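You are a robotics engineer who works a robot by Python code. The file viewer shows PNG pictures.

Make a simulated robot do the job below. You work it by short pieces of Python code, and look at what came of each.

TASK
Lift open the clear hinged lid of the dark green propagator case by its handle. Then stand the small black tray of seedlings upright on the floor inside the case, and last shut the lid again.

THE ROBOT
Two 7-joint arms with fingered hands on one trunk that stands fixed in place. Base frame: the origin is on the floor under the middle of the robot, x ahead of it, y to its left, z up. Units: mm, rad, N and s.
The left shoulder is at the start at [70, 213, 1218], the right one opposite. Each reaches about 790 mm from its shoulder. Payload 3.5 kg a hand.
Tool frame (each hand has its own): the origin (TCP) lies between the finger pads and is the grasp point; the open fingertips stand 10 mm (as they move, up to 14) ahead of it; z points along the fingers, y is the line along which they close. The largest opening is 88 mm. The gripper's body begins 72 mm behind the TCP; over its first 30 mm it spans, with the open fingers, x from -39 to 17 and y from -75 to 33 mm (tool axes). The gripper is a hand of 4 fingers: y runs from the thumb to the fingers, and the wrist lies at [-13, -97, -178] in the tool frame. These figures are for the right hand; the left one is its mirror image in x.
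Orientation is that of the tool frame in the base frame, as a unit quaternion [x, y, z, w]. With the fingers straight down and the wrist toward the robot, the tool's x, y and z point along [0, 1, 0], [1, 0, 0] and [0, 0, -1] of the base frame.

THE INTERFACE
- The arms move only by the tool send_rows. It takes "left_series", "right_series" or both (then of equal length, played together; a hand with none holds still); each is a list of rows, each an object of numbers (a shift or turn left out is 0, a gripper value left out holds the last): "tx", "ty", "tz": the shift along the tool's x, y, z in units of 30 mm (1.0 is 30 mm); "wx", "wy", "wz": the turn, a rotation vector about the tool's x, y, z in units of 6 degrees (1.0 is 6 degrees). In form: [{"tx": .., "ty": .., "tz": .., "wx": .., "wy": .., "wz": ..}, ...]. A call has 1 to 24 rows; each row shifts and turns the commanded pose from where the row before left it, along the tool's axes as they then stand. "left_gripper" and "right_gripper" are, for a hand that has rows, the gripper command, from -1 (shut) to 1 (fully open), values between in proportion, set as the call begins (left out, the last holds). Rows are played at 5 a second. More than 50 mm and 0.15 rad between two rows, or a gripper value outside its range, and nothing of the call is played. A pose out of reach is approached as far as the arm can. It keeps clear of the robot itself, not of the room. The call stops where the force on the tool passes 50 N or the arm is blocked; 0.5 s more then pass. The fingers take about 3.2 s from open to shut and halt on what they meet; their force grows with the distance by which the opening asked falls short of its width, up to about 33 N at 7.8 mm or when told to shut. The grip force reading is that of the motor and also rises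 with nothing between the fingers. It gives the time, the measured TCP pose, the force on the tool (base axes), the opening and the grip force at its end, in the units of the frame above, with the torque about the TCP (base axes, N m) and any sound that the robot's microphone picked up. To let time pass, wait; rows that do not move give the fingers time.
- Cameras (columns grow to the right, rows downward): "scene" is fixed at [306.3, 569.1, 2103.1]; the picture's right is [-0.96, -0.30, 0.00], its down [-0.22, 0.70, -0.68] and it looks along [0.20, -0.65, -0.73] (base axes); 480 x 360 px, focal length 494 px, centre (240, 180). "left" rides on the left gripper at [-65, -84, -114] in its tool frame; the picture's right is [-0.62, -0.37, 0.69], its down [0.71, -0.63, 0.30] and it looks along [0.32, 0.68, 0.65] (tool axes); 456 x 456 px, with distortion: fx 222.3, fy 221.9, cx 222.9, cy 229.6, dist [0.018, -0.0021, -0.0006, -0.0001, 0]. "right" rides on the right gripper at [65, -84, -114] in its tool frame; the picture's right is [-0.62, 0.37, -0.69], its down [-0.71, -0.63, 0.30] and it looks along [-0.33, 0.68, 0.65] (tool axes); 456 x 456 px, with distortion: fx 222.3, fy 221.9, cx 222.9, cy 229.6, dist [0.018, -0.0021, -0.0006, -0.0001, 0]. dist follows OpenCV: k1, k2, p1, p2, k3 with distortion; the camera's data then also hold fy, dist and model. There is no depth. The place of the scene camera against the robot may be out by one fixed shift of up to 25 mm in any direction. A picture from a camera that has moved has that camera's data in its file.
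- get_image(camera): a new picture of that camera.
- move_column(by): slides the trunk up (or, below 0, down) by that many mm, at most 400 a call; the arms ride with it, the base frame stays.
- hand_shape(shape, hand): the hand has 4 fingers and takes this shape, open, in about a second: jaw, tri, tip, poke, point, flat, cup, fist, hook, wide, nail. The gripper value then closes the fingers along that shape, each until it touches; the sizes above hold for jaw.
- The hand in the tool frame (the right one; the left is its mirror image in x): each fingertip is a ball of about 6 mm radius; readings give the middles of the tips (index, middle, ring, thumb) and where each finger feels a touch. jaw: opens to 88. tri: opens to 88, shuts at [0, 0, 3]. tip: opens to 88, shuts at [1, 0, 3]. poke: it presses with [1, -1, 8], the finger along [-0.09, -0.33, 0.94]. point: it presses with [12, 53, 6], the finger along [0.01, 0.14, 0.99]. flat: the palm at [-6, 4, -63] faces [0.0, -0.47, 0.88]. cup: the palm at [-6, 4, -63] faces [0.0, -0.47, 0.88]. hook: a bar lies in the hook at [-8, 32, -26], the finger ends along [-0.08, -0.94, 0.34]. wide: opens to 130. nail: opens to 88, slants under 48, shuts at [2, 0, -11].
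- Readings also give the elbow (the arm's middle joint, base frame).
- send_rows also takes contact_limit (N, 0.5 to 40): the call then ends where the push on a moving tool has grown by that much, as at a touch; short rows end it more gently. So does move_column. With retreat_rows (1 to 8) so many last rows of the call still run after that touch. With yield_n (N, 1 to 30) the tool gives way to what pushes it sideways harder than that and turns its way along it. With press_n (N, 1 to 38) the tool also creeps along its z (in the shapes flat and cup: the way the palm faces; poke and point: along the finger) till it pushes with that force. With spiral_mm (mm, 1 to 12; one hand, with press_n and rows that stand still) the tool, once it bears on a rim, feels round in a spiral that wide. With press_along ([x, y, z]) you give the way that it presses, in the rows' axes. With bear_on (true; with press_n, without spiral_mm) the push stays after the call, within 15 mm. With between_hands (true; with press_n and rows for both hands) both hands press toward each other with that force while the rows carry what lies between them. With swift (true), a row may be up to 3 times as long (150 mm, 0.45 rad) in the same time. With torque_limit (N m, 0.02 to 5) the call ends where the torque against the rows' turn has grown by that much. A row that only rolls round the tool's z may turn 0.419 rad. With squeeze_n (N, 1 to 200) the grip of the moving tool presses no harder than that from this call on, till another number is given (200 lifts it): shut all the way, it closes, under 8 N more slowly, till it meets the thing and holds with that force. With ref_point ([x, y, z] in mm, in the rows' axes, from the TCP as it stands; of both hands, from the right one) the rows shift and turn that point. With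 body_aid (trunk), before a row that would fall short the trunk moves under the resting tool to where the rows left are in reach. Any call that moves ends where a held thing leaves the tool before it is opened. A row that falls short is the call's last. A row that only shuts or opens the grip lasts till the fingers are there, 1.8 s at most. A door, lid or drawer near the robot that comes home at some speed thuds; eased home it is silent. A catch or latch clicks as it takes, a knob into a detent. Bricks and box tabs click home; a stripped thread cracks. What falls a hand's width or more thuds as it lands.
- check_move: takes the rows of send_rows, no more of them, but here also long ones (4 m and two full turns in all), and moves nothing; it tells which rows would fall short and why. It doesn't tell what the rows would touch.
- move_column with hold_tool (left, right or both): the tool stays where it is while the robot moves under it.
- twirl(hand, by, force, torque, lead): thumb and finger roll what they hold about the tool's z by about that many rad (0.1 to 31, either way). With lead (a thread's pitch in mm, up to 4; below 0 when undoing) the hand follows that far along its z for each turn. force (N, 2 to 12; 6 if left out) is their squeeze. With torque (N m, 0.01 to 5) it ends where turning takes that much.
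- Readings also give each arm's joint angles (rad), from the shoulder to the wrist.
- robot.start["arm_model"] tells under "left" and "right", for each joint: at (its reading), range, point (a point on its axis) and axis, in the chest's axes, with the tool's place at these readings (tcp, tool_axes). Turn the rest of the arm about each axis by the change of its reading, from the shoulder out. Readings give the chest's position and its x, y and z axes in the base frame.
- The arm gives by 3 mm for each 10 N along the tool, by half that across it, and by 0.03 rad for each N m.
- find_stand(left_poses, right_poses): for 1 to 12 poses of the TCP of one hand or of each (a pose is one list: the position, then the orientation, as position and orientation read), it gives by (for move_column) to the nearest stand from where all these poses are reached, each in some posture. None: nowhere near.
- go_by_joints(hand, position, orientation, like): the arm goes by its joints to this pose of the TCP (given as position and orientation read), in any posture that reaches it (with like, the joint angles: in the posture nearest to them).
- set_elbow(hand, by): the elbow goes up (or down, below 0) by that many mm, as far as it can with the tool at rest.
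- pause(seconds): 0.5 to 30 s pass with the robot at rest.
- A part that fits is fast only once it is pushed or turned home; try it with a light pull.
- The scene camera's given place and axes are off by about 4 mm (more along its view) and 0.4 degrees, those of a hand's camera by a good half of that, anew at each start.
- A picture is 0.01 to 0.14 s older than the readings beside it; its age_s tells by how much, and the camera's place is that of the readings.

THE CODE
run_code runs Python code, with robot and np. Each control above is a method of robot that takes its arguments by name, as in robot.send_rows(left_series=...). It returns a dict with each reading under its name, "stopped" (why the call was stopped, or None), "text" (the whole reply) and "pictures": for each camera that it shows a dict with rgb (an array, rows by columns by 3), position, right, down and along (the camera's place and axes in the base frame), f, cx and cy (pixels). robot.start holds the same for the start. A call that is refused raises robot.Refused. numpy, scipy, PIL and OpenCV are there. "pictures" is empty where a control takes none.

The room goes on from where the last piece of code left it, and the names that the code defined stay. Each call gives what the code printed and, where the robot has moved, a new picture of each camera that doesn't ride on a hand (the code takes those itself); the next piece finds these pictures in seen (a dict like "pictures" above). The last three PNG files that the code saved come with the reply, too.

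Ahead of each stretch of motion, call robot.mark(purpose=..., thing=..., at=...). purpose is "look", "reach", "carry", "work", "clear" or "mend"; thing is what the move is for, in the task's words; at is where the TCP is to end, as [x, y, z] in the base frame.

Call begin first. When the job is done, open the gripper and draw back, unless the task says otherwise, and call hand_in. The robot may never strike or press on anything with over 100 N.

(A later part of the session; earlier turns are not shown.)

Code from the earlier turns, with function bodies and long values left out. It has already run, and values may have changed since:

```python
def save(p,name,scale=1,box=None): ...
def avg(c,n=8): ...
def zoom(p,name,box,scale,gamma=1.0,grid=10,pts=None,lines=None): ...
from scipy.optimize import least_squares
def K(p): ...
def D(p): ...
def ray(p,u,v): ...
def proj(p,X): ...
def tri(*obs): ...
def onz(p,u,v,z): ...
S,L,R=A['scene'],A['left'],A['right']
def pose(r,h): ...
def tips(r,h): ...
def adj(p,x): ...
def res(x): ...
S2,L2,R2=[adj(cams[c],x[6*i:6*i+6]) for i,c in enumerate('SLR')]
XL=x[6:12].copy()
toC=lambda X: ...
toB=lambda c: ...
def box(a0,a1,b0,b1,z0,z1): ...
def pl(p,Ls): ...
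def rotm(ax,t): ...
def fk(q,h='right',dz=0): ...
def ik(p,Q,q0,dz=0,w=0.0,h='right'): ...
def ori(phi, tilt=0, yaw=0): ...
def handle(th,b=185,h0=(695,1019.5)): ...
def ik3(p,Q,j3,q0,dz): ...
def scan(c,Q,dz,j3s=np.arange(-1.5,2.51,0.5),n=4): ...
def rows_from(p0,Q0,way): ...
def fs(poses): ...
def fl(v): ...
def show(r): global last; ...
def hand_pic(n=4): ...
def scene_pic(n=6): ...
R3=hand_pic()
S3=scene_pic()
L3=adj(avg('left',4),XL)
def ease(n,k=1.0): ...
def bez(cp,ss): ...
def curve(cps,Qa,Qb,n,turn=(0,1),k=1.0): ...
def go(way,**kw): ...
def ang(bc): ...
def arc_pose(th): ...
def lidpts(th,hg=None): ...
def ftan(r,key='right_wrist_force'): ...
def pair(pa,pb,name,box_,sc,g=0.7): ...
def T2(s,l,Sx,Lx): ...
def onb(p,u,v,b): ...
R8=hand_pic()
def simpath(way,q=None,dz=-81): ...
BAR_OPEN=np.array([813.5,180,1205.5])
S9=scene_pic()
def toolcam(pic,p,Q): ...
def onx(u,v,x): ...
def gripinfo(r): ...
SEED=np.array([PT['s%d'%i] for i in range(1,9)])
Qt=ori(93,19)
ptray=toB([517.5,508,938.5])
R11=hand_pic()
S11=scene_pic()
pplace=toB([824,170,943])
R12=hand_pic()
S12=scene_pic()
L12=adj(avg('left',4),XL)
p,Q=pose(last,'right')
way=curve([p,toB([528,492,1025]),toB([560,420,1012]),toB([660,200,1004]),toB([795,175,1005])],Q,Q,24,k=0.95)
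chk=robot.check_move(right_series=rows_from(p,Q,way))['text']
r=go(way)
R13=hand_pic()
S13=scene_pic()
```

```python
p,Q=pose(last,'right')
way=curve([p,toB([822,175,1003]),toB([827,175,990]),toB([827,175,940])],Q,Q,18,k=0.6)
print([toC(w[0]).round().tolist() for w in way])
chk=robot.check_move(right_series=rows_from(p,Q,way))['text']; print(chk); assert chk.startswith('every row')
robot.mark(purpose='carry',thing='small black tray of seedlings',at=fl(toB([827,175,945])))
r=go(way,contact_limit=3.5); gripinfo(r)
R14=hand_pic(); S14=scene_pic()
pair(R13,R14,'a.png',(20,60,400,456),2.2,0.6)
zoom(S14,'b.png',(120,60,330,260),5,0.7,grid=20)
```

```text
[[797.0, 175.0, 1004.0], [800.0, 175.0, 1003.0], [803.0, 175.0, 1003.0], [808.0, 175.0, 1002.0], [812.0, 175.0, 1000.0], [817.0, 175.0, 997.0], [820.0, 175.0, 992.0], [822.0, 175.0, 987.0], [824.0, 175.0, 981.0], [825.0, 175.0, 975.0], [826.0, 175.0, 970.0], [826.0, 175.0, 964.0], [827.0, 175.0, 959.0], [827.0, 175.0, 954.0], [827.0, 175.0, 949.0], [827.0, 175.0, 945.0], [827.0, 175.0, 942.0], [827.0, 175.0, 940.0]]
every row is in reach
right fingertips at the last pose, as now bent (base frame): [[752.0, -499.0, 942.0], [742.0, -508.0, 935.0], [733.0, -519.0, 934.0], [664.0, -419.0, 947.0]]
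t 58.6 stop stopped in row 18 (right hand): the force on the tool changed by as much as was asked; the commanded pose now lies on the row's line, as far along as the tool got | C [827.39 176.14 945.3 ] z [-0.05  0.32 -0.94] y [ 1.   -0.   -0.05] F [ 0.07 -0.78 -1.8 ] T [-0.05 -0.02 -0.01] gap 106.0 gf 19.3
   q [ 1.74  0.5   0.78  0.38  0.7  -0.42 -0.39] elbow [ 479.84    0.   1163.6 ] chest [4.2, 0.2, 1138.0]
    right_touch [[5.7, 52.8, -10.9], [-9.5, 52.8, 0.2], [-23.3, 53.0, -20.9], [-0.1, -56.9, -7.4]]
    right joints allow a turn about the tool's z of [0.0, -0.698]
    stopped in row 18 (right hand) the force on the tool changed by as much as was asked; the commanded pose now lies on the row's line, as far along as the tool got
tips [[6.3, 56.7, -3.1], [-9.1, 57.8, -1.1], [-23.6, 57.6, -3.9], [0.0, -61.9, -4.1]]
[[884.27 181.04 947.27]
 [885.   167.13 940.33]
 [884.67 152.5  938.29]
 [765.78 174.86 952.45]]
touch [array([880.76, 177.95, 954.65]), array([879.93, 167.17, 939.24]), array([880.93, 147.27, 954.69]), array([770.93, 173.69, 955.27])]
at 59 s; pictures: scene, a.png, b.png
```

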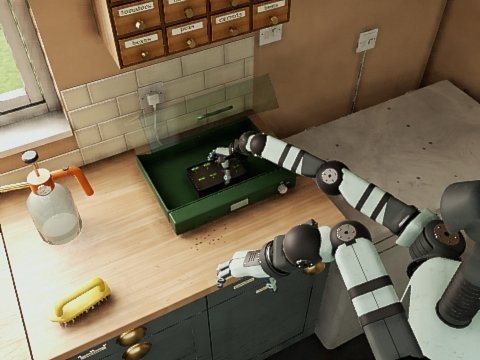

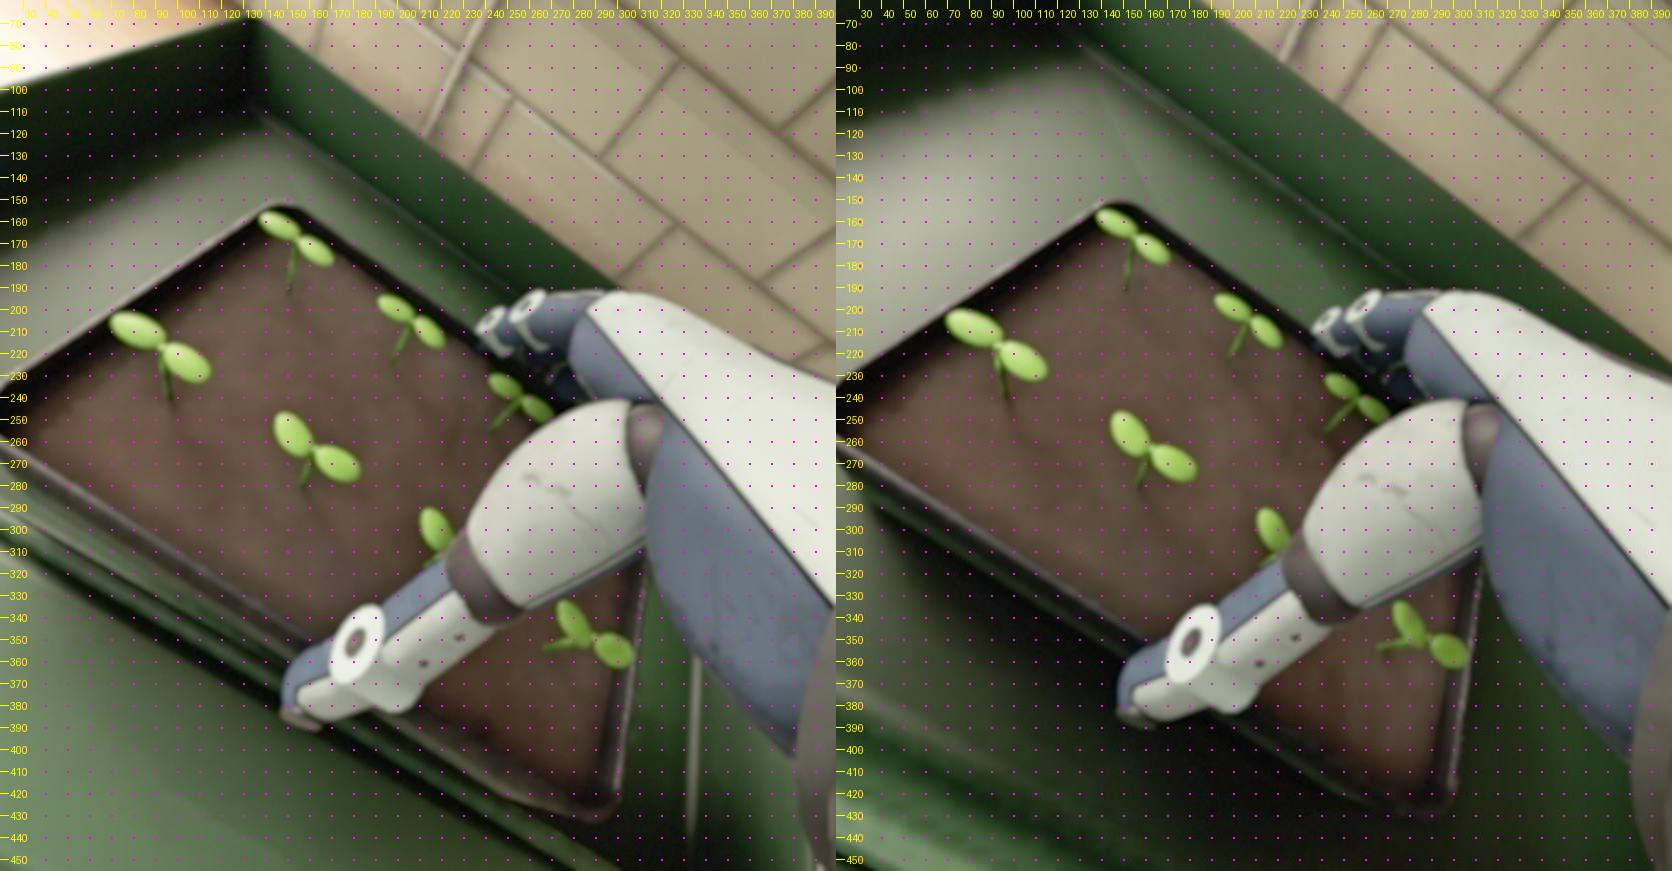

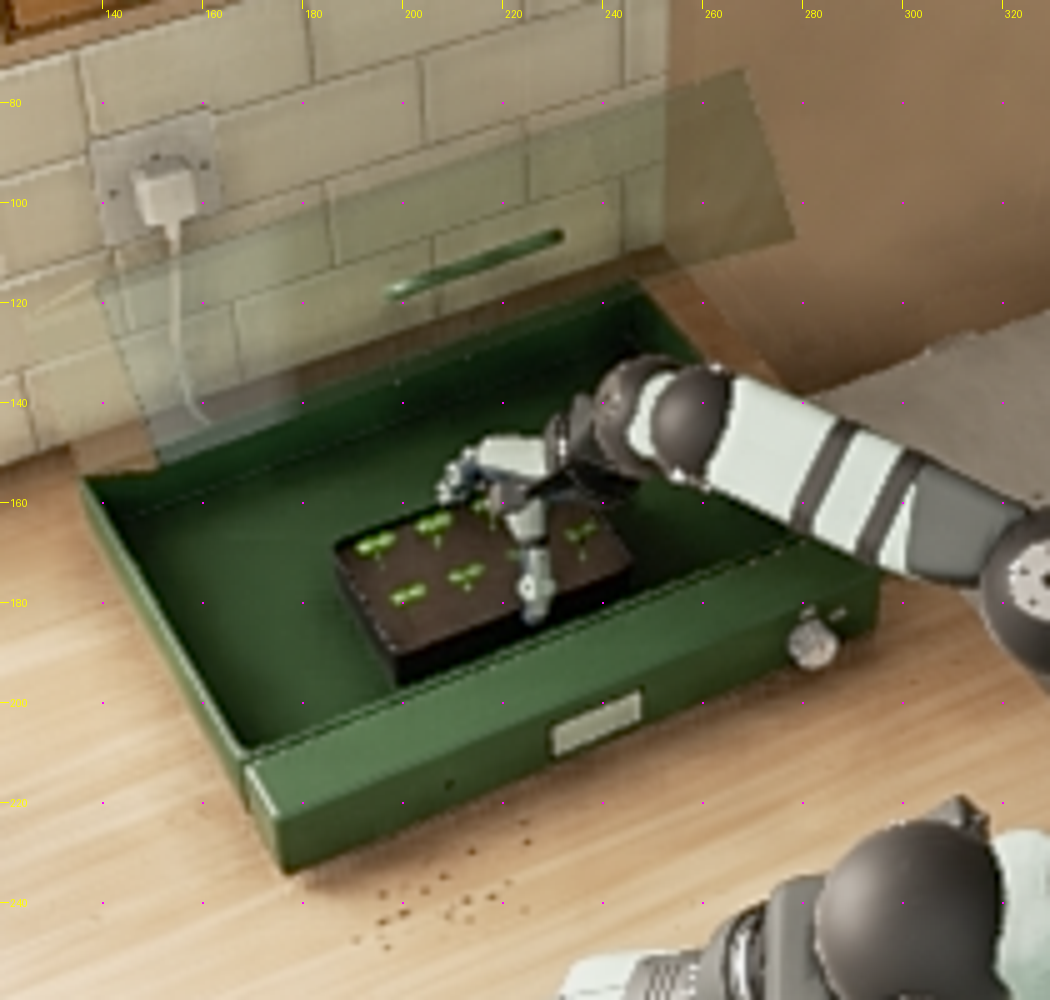

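```python
pout=toB([715,176,1022]); Qout=ori(84,14)
robot.mark(purpose='clear',thing='small black tray of seedlings',at=fl(pout))
r=robot.send_rows(right_series=[{}],right_gripper=0.92); show(r); gripinfo(r)
R15=hand_pic(); pair(R14,R15,'a.png',(20,60,400,456),2.2,0.6)
p,Q=pose(last,'right')
w1=curve([p,toB([827,176,1000]),toB([820,176,1000]),toB([770,176,1000]),pout],Q,Qout,13,turn=(.15,1),k=0.7)
def clear(way):
    for pp,qq in way:
        ax=toC(pp+qq.apply(np.linspace([-13,-97,-178],[-13,-48.7,-114],6))); bk=toC(pp+qq.apply([[-10,-5,-100],[-10,33,-72],[-10,66,-42],[-10,78,-12]]))
        obst=np.array([[806,1147],[813,1205]])
        d=min(np.linalg.norm(ax[:,None,[0,2]]-obst,axis=2).min()-35,np.linalg.norm(bk[:,None,[0,2]]-obst,axis=2).min())
        t_=toC(pp+qq.apply(np.array(last['right_fingertips'])))
        print(toC(pp).round(),'lid',round(d),'ring',t_[2].round(),'thumb',t_[3].round())
clear(w1)
HG=np.array([1000,969.]); H0=(703,1019)
th_open=ang(BAR_OPEN)[0]; print(ang(BAR_OPEN))
for f0,f1 in [(72,30),(68,34),(64,38),(70,40)]:
    Qo=ori(f0,5); po=toB(BAR_OPEN)
    w2=curve([pout,toB([660,176,1070]),toB([700,176,1250]),po+Qo.apply([0,-12,-50])],Qout,Qo,6,k=0)
    w3=[(toB(handle(th_open*s,180,H0)),ori(f1+(f0-f1)*s,5)) for s in np.linspace(1,0,8)]
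    print(f0,f1,robot.check_move(right_series=rows_from(p,Q,w1[::2]+w2+w3))['text'].split('\n')[0])
```

```text
t 59.9 stop None | C [827.24 175.72 945.8 ] z [-0.05  0.32 -0.94] y [ 1.   -0.   -0.05] F [ 0.14  0.42 -0.2 ] T [-0.01  0.    0.  ] gap 124.8 gf 0.0
   q [ 1.74  0.5   0.78  0.38  0.7  -0.42 -0.39] elbow [ 479.28    0.71 1161.5 ] chest [3.7, -1.0, 1138.0]
    left_mean force [-0.07, 0.14, 0.12]
    right_mean force [0.16, 0.04, -0.35]
    right joints allow a turn about the tool's z of [0.0, -0.698]
tips [[5.0, 67.8, -9.9], [-9.1, 68.3, -8.4], [-22.6, 68.2, -11.9], [-0.7, -69.7, -11.4]]
[[895.53 177.17 953.18]
 [895.7  164.32 947.17]
 [895.53 150.42 946.11]
 [758.2  171.41 960.03]]
touch []
[827. 176. 951.] lid 35 ring [895. 150. 951.] thumb [758. 171. 965.]
[827. 176. 960.] lid 31 ring [895. 150. 960.] thumb [758. 171. 974.]
[826. 176. 971.] lid 25 ring [894. 151. 972.] thumb [757. 172. 985.]
[822. 176. 984.] lid 23 ring [890. 151. 986.] thumb [753. 172. 997.]
[812. 176. 994.] lid 27 ring [880. 151. 998.] thumb [ 742.  172. 1006.]
[ 797.  176. 1000.] lid 37 ring [ 865.  151. 1005.] thumb [ 727.  172. 1010.]
[ 782.  176. 1003.] lid 50 ring [ 850.  151. 1010.] thumb [ 712.  172. 1013.]
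[ 766.  176. 1007.] lid 65 ring [ 834.  151. 1015.] thumb [ 696.  172. 1015.]
[ 752.  176. 1010.] lid 73 ring [ 820.  151. 1020.] thumb [ 682.  172. 1017.]
[ 739.  176. 1014.] lid 75 ring [ 806.  151. 1024.] thumb [ 669.  172. 1019.]
[ 728.  176. 1017.] lid 79 ring [ 796.  151. 1029.] thumb [ 658.  173. 1022.]
[ 720.  176. 1020.] lid 82 ring [ 787.  151. 1033.] thumb [ 650.  173. 1024.]
[ 715.  176. 1022.] lid 85 ring [ 782.  151. 1035.] thumb [ 645.  173. 1026.]
(np.float64(42.185123415549505), np.float64(0.009130633720076275))
72 30 every row is in reach
68 34 every row is in reach
64 38 every row is in reach
70 40 every row is in reach
at 60 s; pictures: scene, a.png
```

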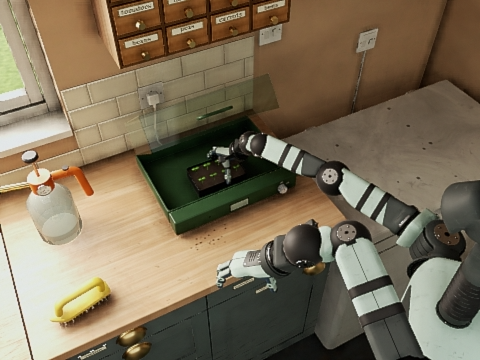

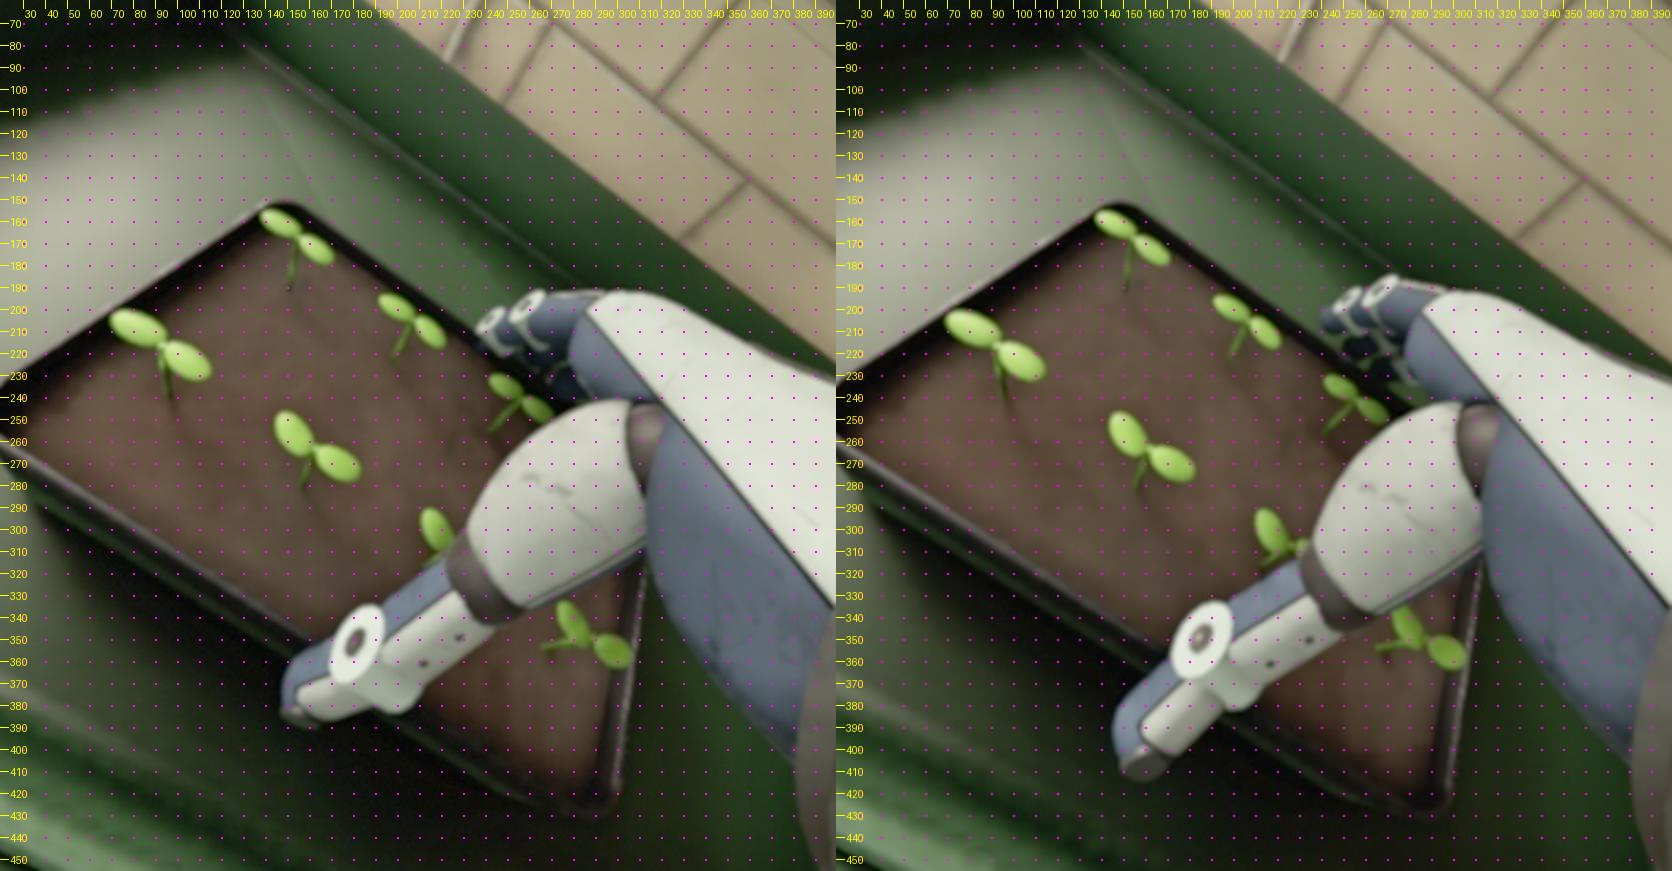

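```python
p,Q=pose(last,'right')
pout=toB([750,176,1020]); Qout=ori(86,15)
w1=curve([p,toB([827,176,1000]),toB([822,176,1000]),toB([780,176,998]),pout],Q,Qout,11,turn=(.15,1),k=0.7)
Qo=ori(72,5); po=toB(BAR_OPEN); ppre2=po+Qo.apply([0,-3,-38])
w2=curve([pout,toB([695,176,1070]),toB([705,176,1250]),toB([770,177,1270]),ppre2],Qout,Qo,17,turn=(0,.7),k=0.8)
clear(w1[:6]); clear(w2[:11])
chk=robot.check_move(right_series=rows_from(p,Q,w1[::2]+w2))['text']; print(chk); assert chk.startswith('every row')
robot.mark(purpose='clear',thing='small black tray of seedlings',at=fl(pout))
r=go(w1); assert r['stopped'] is None
robot.mark(purpose='reach',thing='handle of the clear lid',at=fl(po))
r=go(w2,right_gripper=-0.6); print(r['right_fingertips'])
R16=hand_pic(); S16=scene_pic()
bar=toB([[813.5+(180-b)*.018,b,1205.5] for b in np.linspace(140,220,7)])
zoom(R16,'a.png',(110,200,290,360),6,0.6,grid=20,pts=list(proj(R16,bar)))
zoom(R8,'b.png',(120,190,270,340),6,0.6,grid=20,pts=list(proj(R8,bar)))
zoom(S16,'c.png',(120,40,330,260),5,0.7,grid=20,pts=list(proj(S16,bar)))
```

```text
[827. 176. 951.] lid 35 ring [895. 150. 951.] thumb [758. 171. 965.]
[827. 176. 960.] lid 31 ring [895. 150. 960.] thumb [758. 171. 974.]
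[826. 176. 971.] lid 26 ring [894. 151. 972.] thumb [757. 172. 985.]
[823. 176. 984.] lid 22 ring [891. 151. 987.] thumb [754. 172. 997.]
[813. 176. 995.] lid 25 ring [882. 151. 999.] thumb [ 744.  172. 1006.]
[ 799.  176. 1000.] lid 35 ring [ 868.  151. 1006.] thumb [ 730.  172. 1011.]
[ 746.  176. 1024.] lid 63 ring [ 814.  151. 1035.] thumb [ 676.  172. 1029.]
[ 740.  176. 1032.] lid 60 ring [ 807.  151. 1044.] thumb [ 670.  173. 1036.]
[ 733.  176. 1044.] lid 57 ring [ 800.  151. 1057.] thumb [ 663.  173. 1047.]
[ 727.  176. 1059.] lid 45 ring [ 794.  151. 1074.] thumb [ 657.  173. 1061.]
[ 722.  176. 1077.] lid 32 ring [ 788.  151. 1095.] thumb [ 652.  173. 1078.]
[ 719.  176. 1098.] lid 28 ring [ 785.  151. 1117.] thumb [ 648.  174. 1097.]
[ 717.  176. 1121.] lid 14 ring [ 782.  151. 1142.] thumb [ 647.  174. 1118.]
[ 718.  176. 1144.] lid 29 ring [ 782.  152. 1168.] thumb [ 648.  174. 1139.]
[ 721.  176. 1168.] lid 21 ring [ 784.  152. 1194.] thumb [ 651.  174. 1161.]
[ 726.  176. 1190.] lid 23 ring [ 789.  152. 1219.] thumb [ 656.  175. 1181.]
[ 734.  176. 1211.] lid 42 ring [ 796.  153. 1242.] thumb [ 664.  175. 1201.]
every row is in reach
right fingertips at the last pose, as now bent (base frame): [[735.0, -482.0, 1271.0], [726.0, -492.0, 1269.0], [715.0, -502.0, 1271.0], [639.0, -393.0, 1229.0]]
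t 63.0 stop None | C [ 747.62  175.15 1020.  ] z [ 0.07  0.26 -0.96] y [ 1.   -0.    0.07] F [-0.92 -0.64  0.2 ] T [-0.01  0.01 -0.01] gap 125.4 gf 0.0
   q [ 2.15  0.76  0.9   1.25  0.99  0.14 -0.25] elbow [ 472.63  -89.94 1247.9 ] chest [3.3, -1.1, 1138.0]
    right joints allow a turn about the tool's z of [0.524, -1.745]
t 67.6 stop None | C [ 802.21  176.   1240.6 ] z [ 0.31  0.09 -0.95] y [0.95 0.   0.31] F [ 0.64  0.35 -1.4 ] T [ 0.01 -0.04  0.01] gap 25.0 gf 0.1
   q [ 2.2   0.19  0.14  0.33  0.87 -0.68 -0.36] elbow [ 413.59   39.1  1286.6 ] chest [3.4, -0.6, 1138.3]
    right joints allow a turn about the tool's z of [0.175, -0.873]
[[4.8, 18.7, 3.8], [-9.0, 18.9, 3.4], [-23.5, 18.6, 0.1], [-0.7, -20.4, 2.9]]
at 68 s; pictures: scene, a.png, b.png, c.png
```

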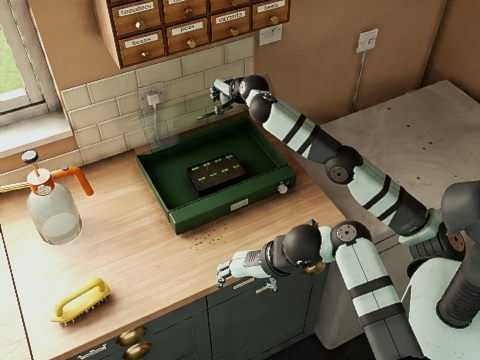

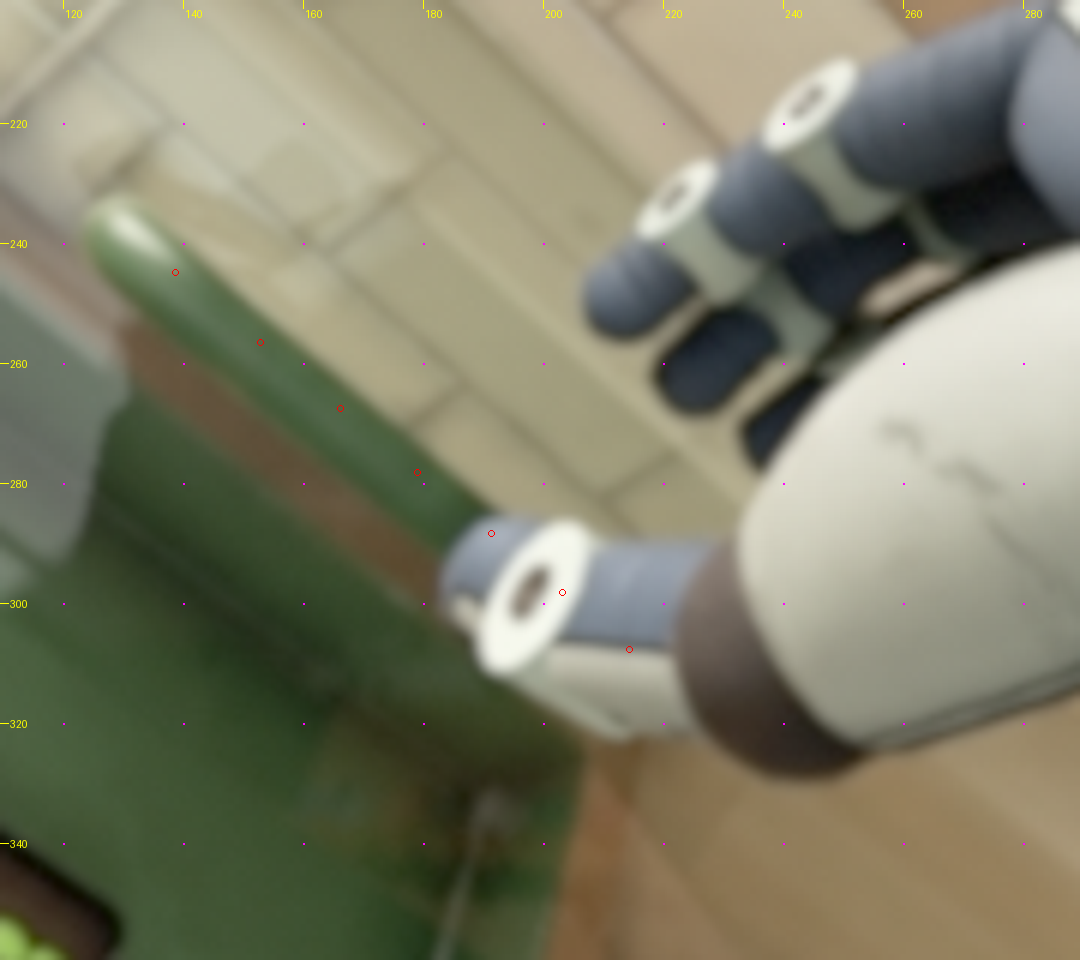

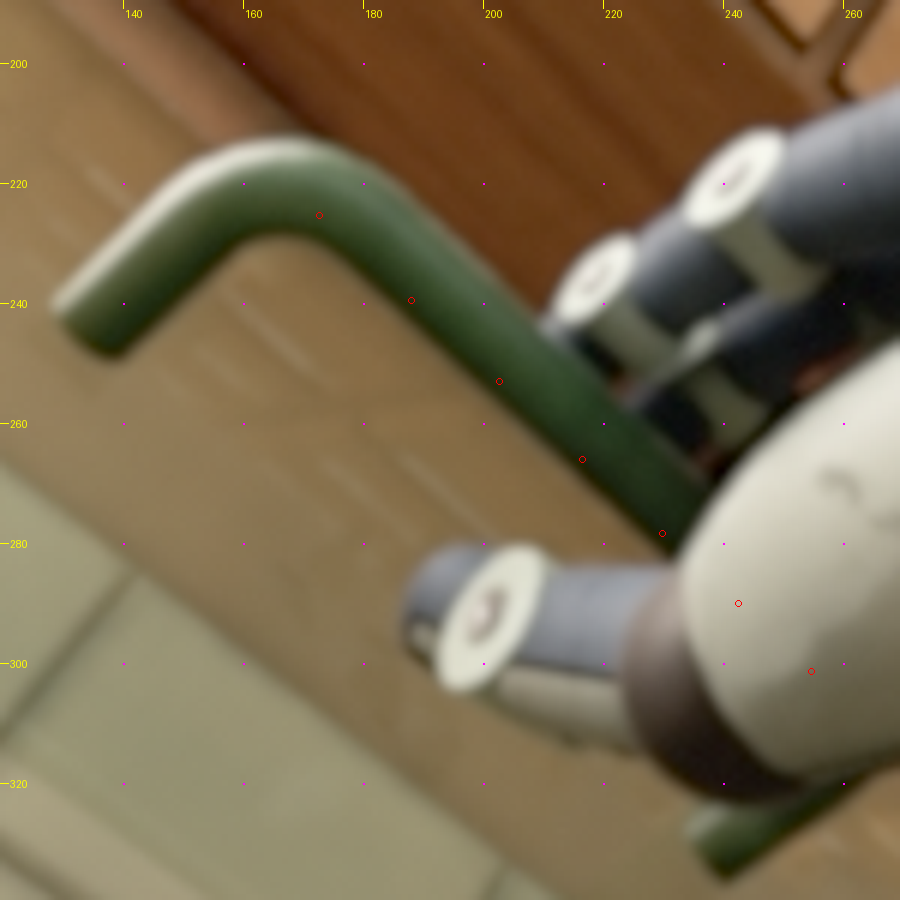

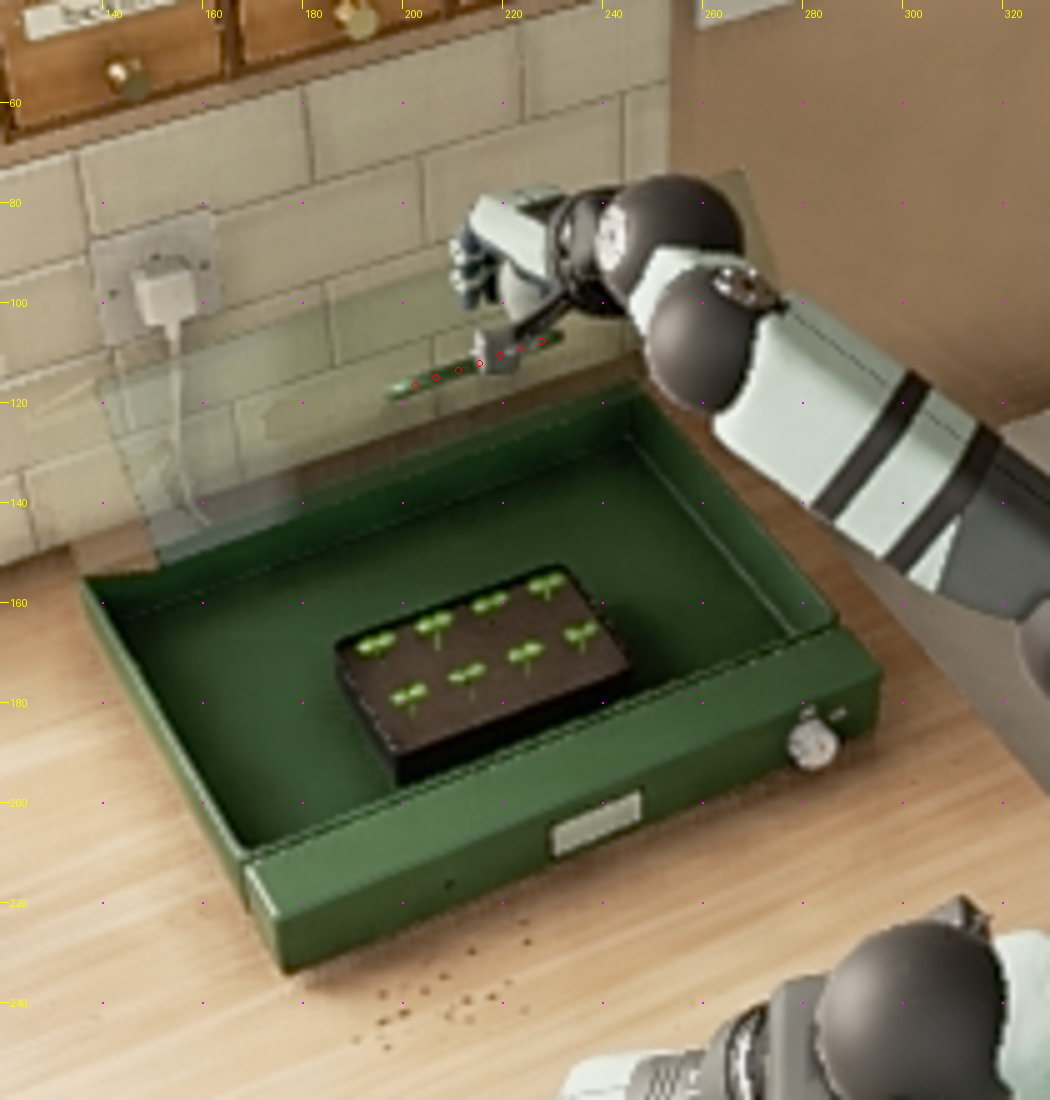

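```python
def fitbar(ob,x0):
    def f(x):
        out=[]
        for pic,uv in ob:
            l=proj(pic,toB([[x[0]+(180-b)*x0[2],b,x[1]] for b in (175,205)])); d=l[1]-l[0]; d/=np.linalg.norm(d)
            out.append((np.array(uv)-l[0])@[-d[1],d[0]])
        return out
    s=least_squares(f,x0[:2]); return s.x,s.fun
bo,e=fitbar([(R16,(164.5,269)),(R8,(205.5,250)),(S9,(214,112.4))],[813,1205,.018]); print(bo,e)
print('closed',fitbar([(R3,(124,278.6)),(S3,(230.8,185.8)),(L3,(434.7,72.5)),(R2,(160.5,185))],[694,1019,0]))
p,Q=pose(last,'right')
po=toB([bo[0],180,bo[1]])
way=curve([p,po+Qo.apply([0,0,-20]),po+Qo.apply([0,0,-0.5])],Q,Qo,7)
r=go(way); print(r['right_fingertips'])
R17=hand_pic()
bar=toB([[bo[0]+(180-b)*.018,b,bo[1]] for b in np.linspace(140,220,7)])
zoom(R17,'a.png',(120,190,280,340),6,0.6,grid=20,pts=list(proj(R17,bar))+list(proj(R17,tips(last,'right'))))
print('bar in tool',pose(last,'right')[1].inv().apply(po-pose(last,'right')[0]))
```

```text
[ 810.05 1206.83] [-0.17 -0.01  0.67]
closed (array([ 694.28, 1019.98]), array([ 0.12, -0.14, -0.34,  0.4 ]))
t 69.5 stop None | C [ 809.43  178.54 1206.8 ] z [ 0.31  0.09 -0.95] y [0.95 0.   0.31] F [0.49 0.07 0.1 ] T [ 0.   -0.03 -0.01] gap 25.0 gf 0.1
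   q [ 2.19  0.24  0.34  0.42  0.93 -0.47 -0.43] elbow [ 421.72   33.66 1284.7 ] chest [3.6, -0.7, 1138.3]
    right joints allow a turn about the tool's z of [0.175, -1.047]
[[4.8, 18.7, 3.8], [-9.0, 18.9, 3.4], [-23.5, 18.6, 0.1], [-0.7, -20.4, 2.9]]
bar in tool [1.43 0.61 0.29]
at 69 s; pictures: scene, a.png
```

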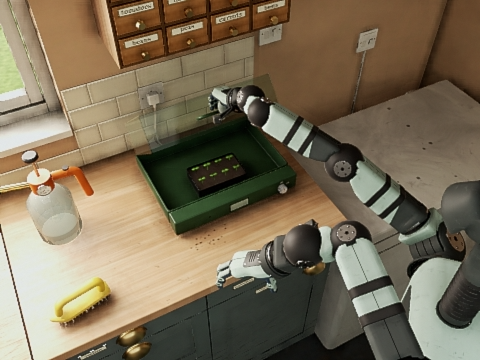

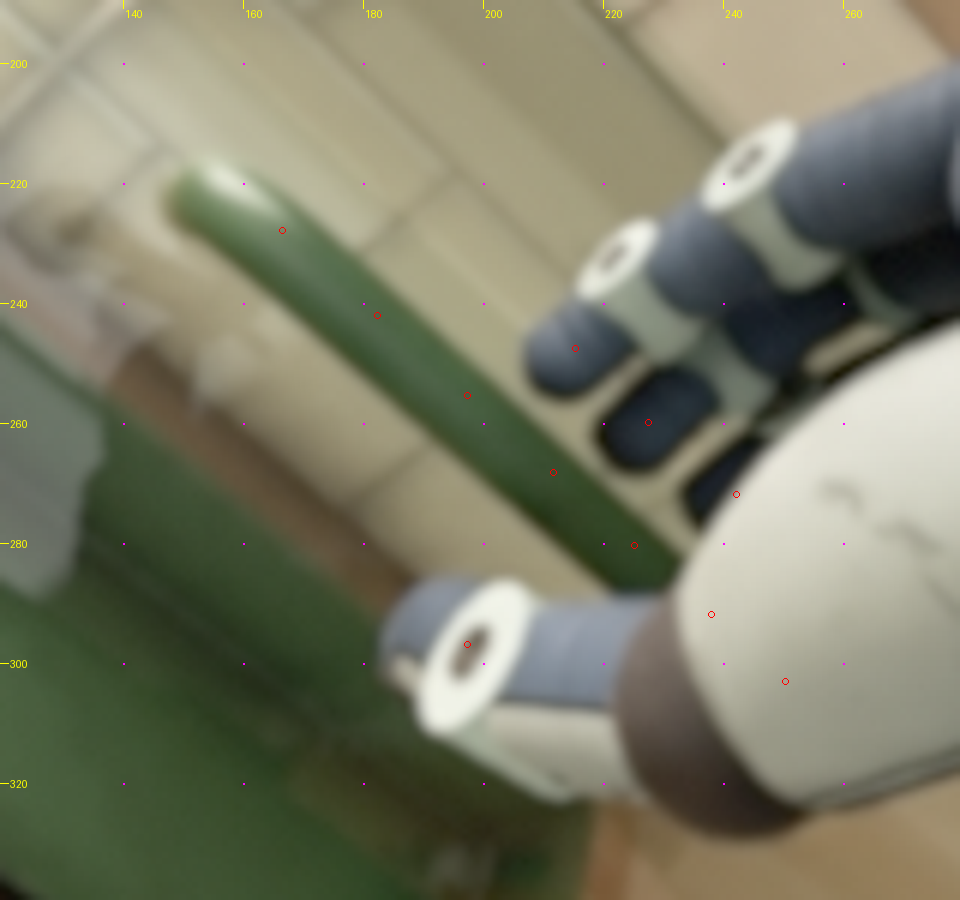

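```python
r=robot.send_rows(right_series=[{}],right_gripper=-1,squeeze_n=12); show(r); gripinfo(r)
R18=hand_pic()
zoom(R18,'a.png',(120,190,280,340),6,0.6,grid=20,pts=list(proj(R18,bar))+list(proj(R18,tips(last,'right'))))
# shift of the case along a, from the display on its front
print(toC(onz(S,248.5,200.7,950)) ,toC(onz(S2,248.5,200.7,950)),toC(onz(S9,247.5,197.3,950)))
```

```text
t 71.6 stop None | C [ 809.85  178.69 1206.3 ] z [ 0.31  0.09 -0.95] y [0.95 0.   0.31] F [ 0.85 -0.71 -0.1 ] T [-0.01 -0.02  0.02] gap 7.7 gf 12.0
   q [ 2.2   0.24  0.34  0.43  0.94 -0.46 -0.43] elbow [ 421.22   33.3  1286.4 ] chest [4.1, -1.3, 1137.7]
    left_mean force [-0.09, 0.1, 0.02]
    right_mean force [0.22, -0.32, -0.01]
    right_touch [[5.3, 5.4, 1.3], [-9.7, 4.7, 2.2], [-23.5, 4.9, -1.6], [-0.2, -4.7, 1.1]]
    right joints allow a turn about the tool's z of [0.175, -1.047]
tips [[5.0, 8.3, 1.8], [-10.5, 8.6, 2.6], [-23.2, 10.6, 0.7], [0.1, -8.6, 1.3]]
[[ 818.15  183.84 1207.59]
 [ 819.13  168.47 1205.65]
 [ 820.81  155.66 1207.02]
 [ 802.08  178.88 1202.4 ]]
touch [array([ 815.23,  184.09, 1207.19]), array([ 815.28,  169.22, 1204.88]), array([ 814.69,  155.15, 1207.4 ]), array([ 805.73,  178.57, 1203.78])]
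[670.52 137.64 950.  ] [670.52 147.83 950.  ] [683.99 144.02 950.  ]
at 72 s; pictures: scene, a.png
```

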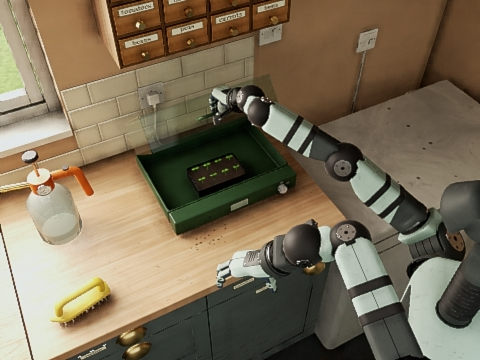

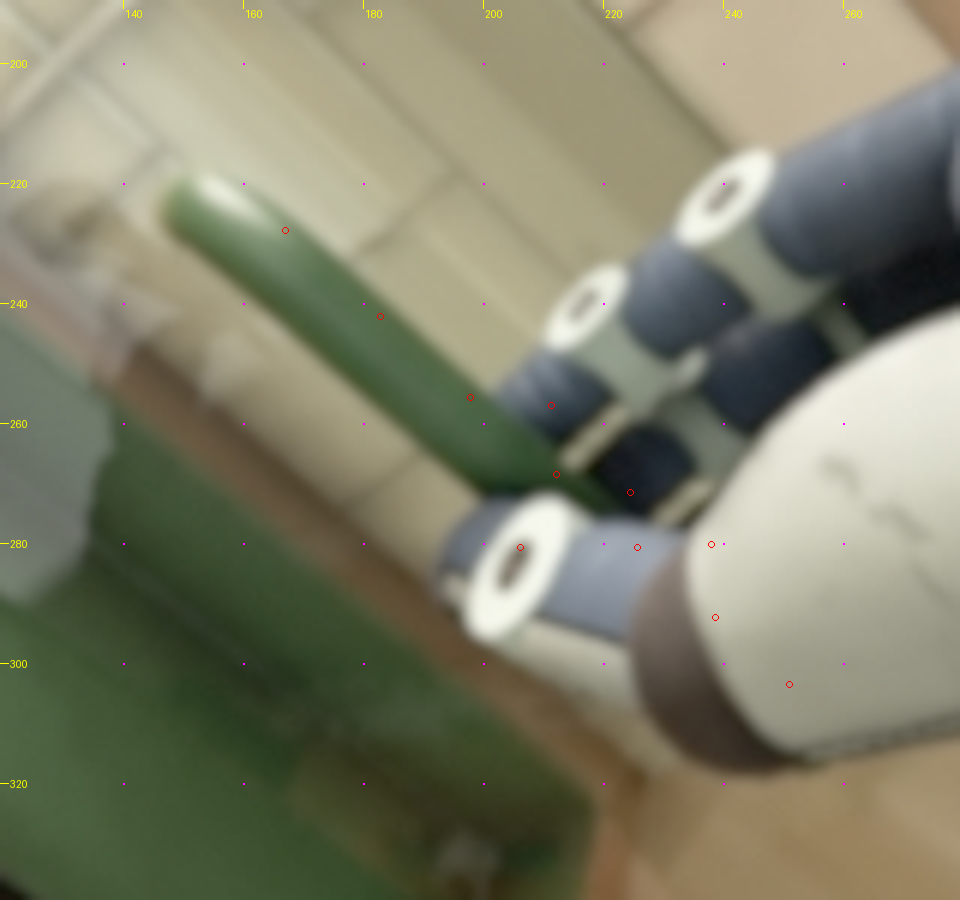

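```python
p,Q=pose(last,'right')
BT=np.array([0,0.2,1.2]); bc=toC(p+Q.apply(BT))
HG=np.array([1005,970.8]); H0=(704.3,1019.5)
tho,dr=ang(bc); print(bc,tho,dr)
def shut_pose(th):
    s=th/tho; Qx=ori(33+39*s,5); return toB(handle(th,bc[1]-1.5*(1-s),H0))-Qx.apply(BT),Qx
way=[shut_pose(tho+(2.0-tho)*s) for s in ease(20,0.9)]
chk=robot.check_move(right_series=rows_from(p,Q,way+[shut_pose(-1)]))['text']; print(chk); assert chk.startswith('every row')
robot.mark(purpose='work',thing='clear hinged lid, shut by its handle',at=fl(shut_pose(0)[0]))
r=go(way); ftan(r); gripinfo(r)
R19=hand_pic(); S19=scene_pic()
zoom(R19,'a.png',(0,100,356,456),3,0.6,grid=20)
zoom(S19,'b.png',(120,60,330,260),5,0.7,grid=20)
```

```text
[ 810.41  178.79 1205.23] 41.10565811109319 0.046279613871547554
every row is in reach
right fingertips at the last pose, as now bent (base frame): [[630.0, -369.0, 1021.0], [621.0, -381.0, 1020.0], [611.0, -390.0, 1023.0], [620.0, -367.0, 1007.0]]
t 75.9 stop None | C [ 704.21  177.27 1032.6 ] z [ 0.81  0.09 -0.57] y [ 0.58 -0.    0.82] F [ 6.79 -0.14  0.7 ] T [-0.01 -0.01  0.04] gap 7.4 gf 12.6
   q [2.11 0.17 0.31 1.7  1.46 0.9  0.99] elbow [ 413.45   56.36 1266.1 ] chest [4.4, -1.4, 1137.8]
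    right_touch [[4.9, 5.7, 2.5], [-10.3, 4.7, 2.6], [-22.8, 6.2, -0.3], [1.0, -4.9, 2.0]]
    right joints allow a turn about the tool's z of [3.491, -0.524]
angle,dr (np.float64(2.3556190092913383), np.float64(1.281617747803864)) F tangential(open +) 2.05 radial(out +) -6.51
tips [[4.9, 8.5, 3.0], [-9.7, 9.1, 4.6], [-23.2, 10.6, 0.7], [1.8, -8.7, 2.1]]
[[ 711.21  182.4  1038.08]
 [ 713.87  167.99 1036.9 ]
 [ 712.5   154.2  1039.67]
 [ 700.78  179.26 1024.38]]
touch [array([ 709.19,  182.36, 1036.08]), array([ 709.75,  167.23, 1034.42]), array([ 709.12,  154.52, 1036.66]), array([ 702.94,  178.45, 1027.5 ])]
at 76 s; pictures: scene, a.png, b.png
```

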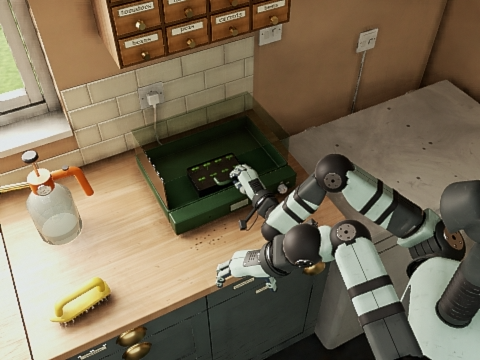

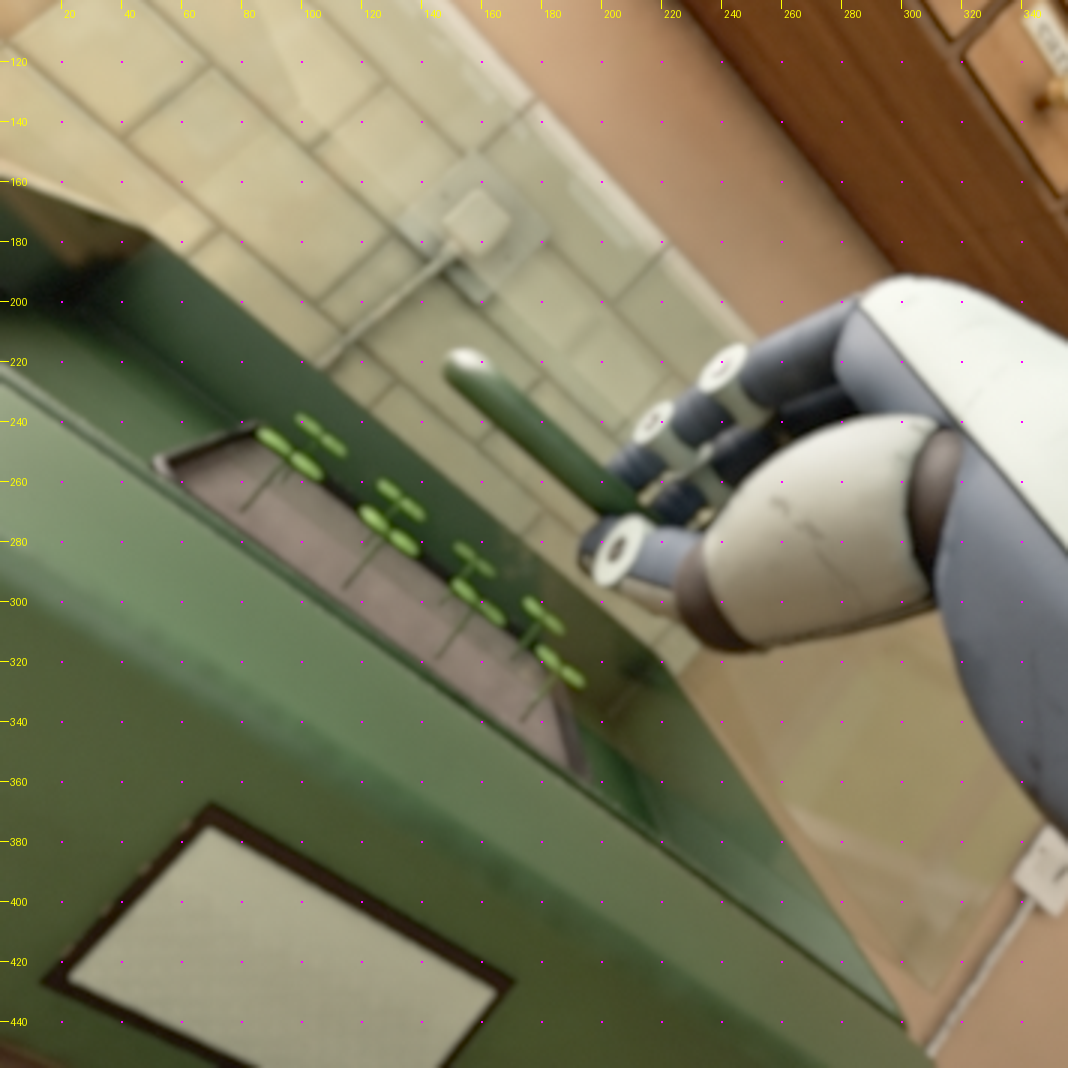

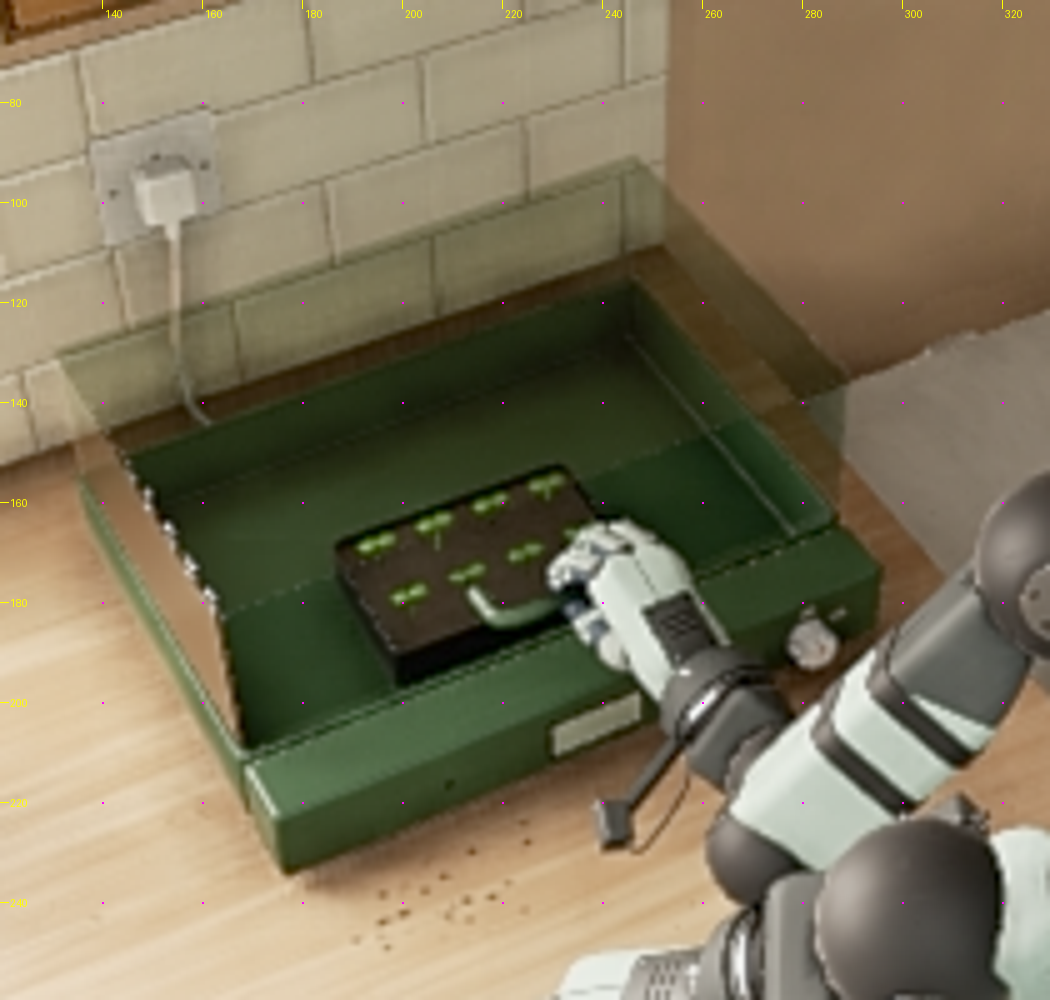

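```python
p,Q=pose(last,'right')
way=[(p+toB([da,0,dz_]),Q) for da,dz_ in [(0.8,-2),(1.5,-5),(1.5,-8),(1.2,-10.5),(1,-12.5),(0.8,-14),(0.6,-15.5),(0.4,-17),(0.2,-18.5)]]
r=go(way,contact_limit=4); ftan(r); gripinfo(r)
print([l for l in r['text'].split('\n') if 'sound' in l or 'heard' in l])
```

```text
t 78.0 stop stopped in row 8 (right hand): the force on the tool changed by as much as was asked; the commanded pose now lies on the row's line, as far along as the tool got | C [ 702.86  177.48 1019.9 ] z [ 0.82  0.08 -0.57] y [0.57 0.   0.82] F [ 1.41 -1.41  0.8 ] T [-0.04 -0.02  0.04] gap 7.5 gf 11.5
   q [2.08 0.01 0.14 1.7  1.35 0.79 1.11] elbow [ 393.79   91.43 1256.8 ] chest [2.4, 0.1, 1139.7]
    right_touch [[4.7, 4.2, 2.5], [-10.3, 5.0, 1.8], [-23.1, 4.2, -1.4], [0.4, -5.1, 0.8]]
    right joints allow a turn about the tool's z of [3.491, -0.698]
    stopped in row 8 (right hand) the force on the tool changed by as much as was asked; the commanded pose now lies on the row's line, as far along as the tool got
angle,dr (np.float64(-0.03245949127710938), np.float64(0.3170426577449348)) F tangential(open +) 1.02 radial(out +) -1.27
tips [[4.9, 8.3, 1.9], [-10.2, 8.9, 3.1], [-23.4, 9.8, -1.3], [0.6, -8.6, 2.3]]
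[[ 708.83  182.53 1025.86]
 [ 711.19  167.58 1024.95]
 [ 709.01  154.06 1027.57]
 [ 699.78  178.27 1011.56]]
touch [array([ 706.99,  182.38, 1022.14]), array([ 707.9 ,  167.37, 1022.49]), array([ 705.71,  154.35, 1023.05]), array([ 700.57,  177.95, 1015.28])]
[]
at 78 s; pictures: scene
```

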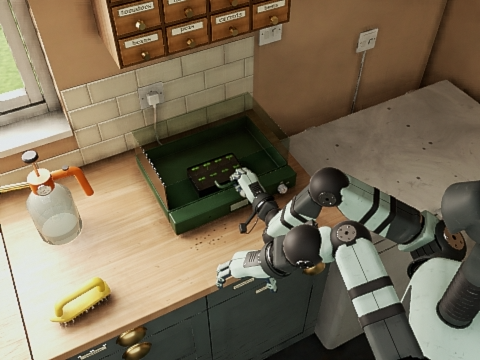

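```python
p,Q=pose(last,'right')
tg=p+toB([0,0,-3])
r=go([(p+(tg-p)/2,Q),(tg,Q),(tg,Q),(tg,Q)]); ftan(r,'right_mean force'); gripinfo(r)
```

```text
t 78.8 stop None | C [ 702.86  177.77 1018.  ] z [ 0.82  0.08 -0.57] y [0.57 0.   0.82] F [ 2.83 -0.57  6.3 ] T [-0.06  0.01  0.07] gap 7.6 gf 11.5
   q [ 2.08 -0.03  0.09  1.71  1.32  0.76  1.14] elbow [ 383.39  100.83 1257.1 ] chest [2.0, 0.1, 1139.9]
    left_mean force [-0.06, -0.09, 0.41]
    right_mean force [1.41, -3.64, 5.24]
    right_touch [[5.4, 5.1, 1.8], [-10.1, 4.7, 1.3], [-22.8, 6.2, -0.9], [-0.3, -5.2, 1.3]]
    right joints allow a turn about the tool's z of [3.491, -0.873]
angle,dr (np.float64(-0.38454134964303677), np.float64(0.01915267291735745)) F tangential(open +) 5.73 radial(out +) -2.73
tips [[5.9, 9.6, 1.1], [-10.0, 8.5, 2.7], [-23.1, 9.7, -0.1], [0.6, -8.6, 2.3]]
[[ 708.82  183.74 1025.55]
 [ 710.61  168.03 1022.98]
 [ 709.92  154.75 1024.93]
 [ 699.81  178.56 1009.65]]
touch [array([ 706.86,  183.3 , 1021.43]), array([ 707.31,  167.81, 1020.64]), array([ 707.25,  154.97, 1022.52]), array([ 700.99,  177.58, 1012.97])]
at 79 s; pictures: scene
```

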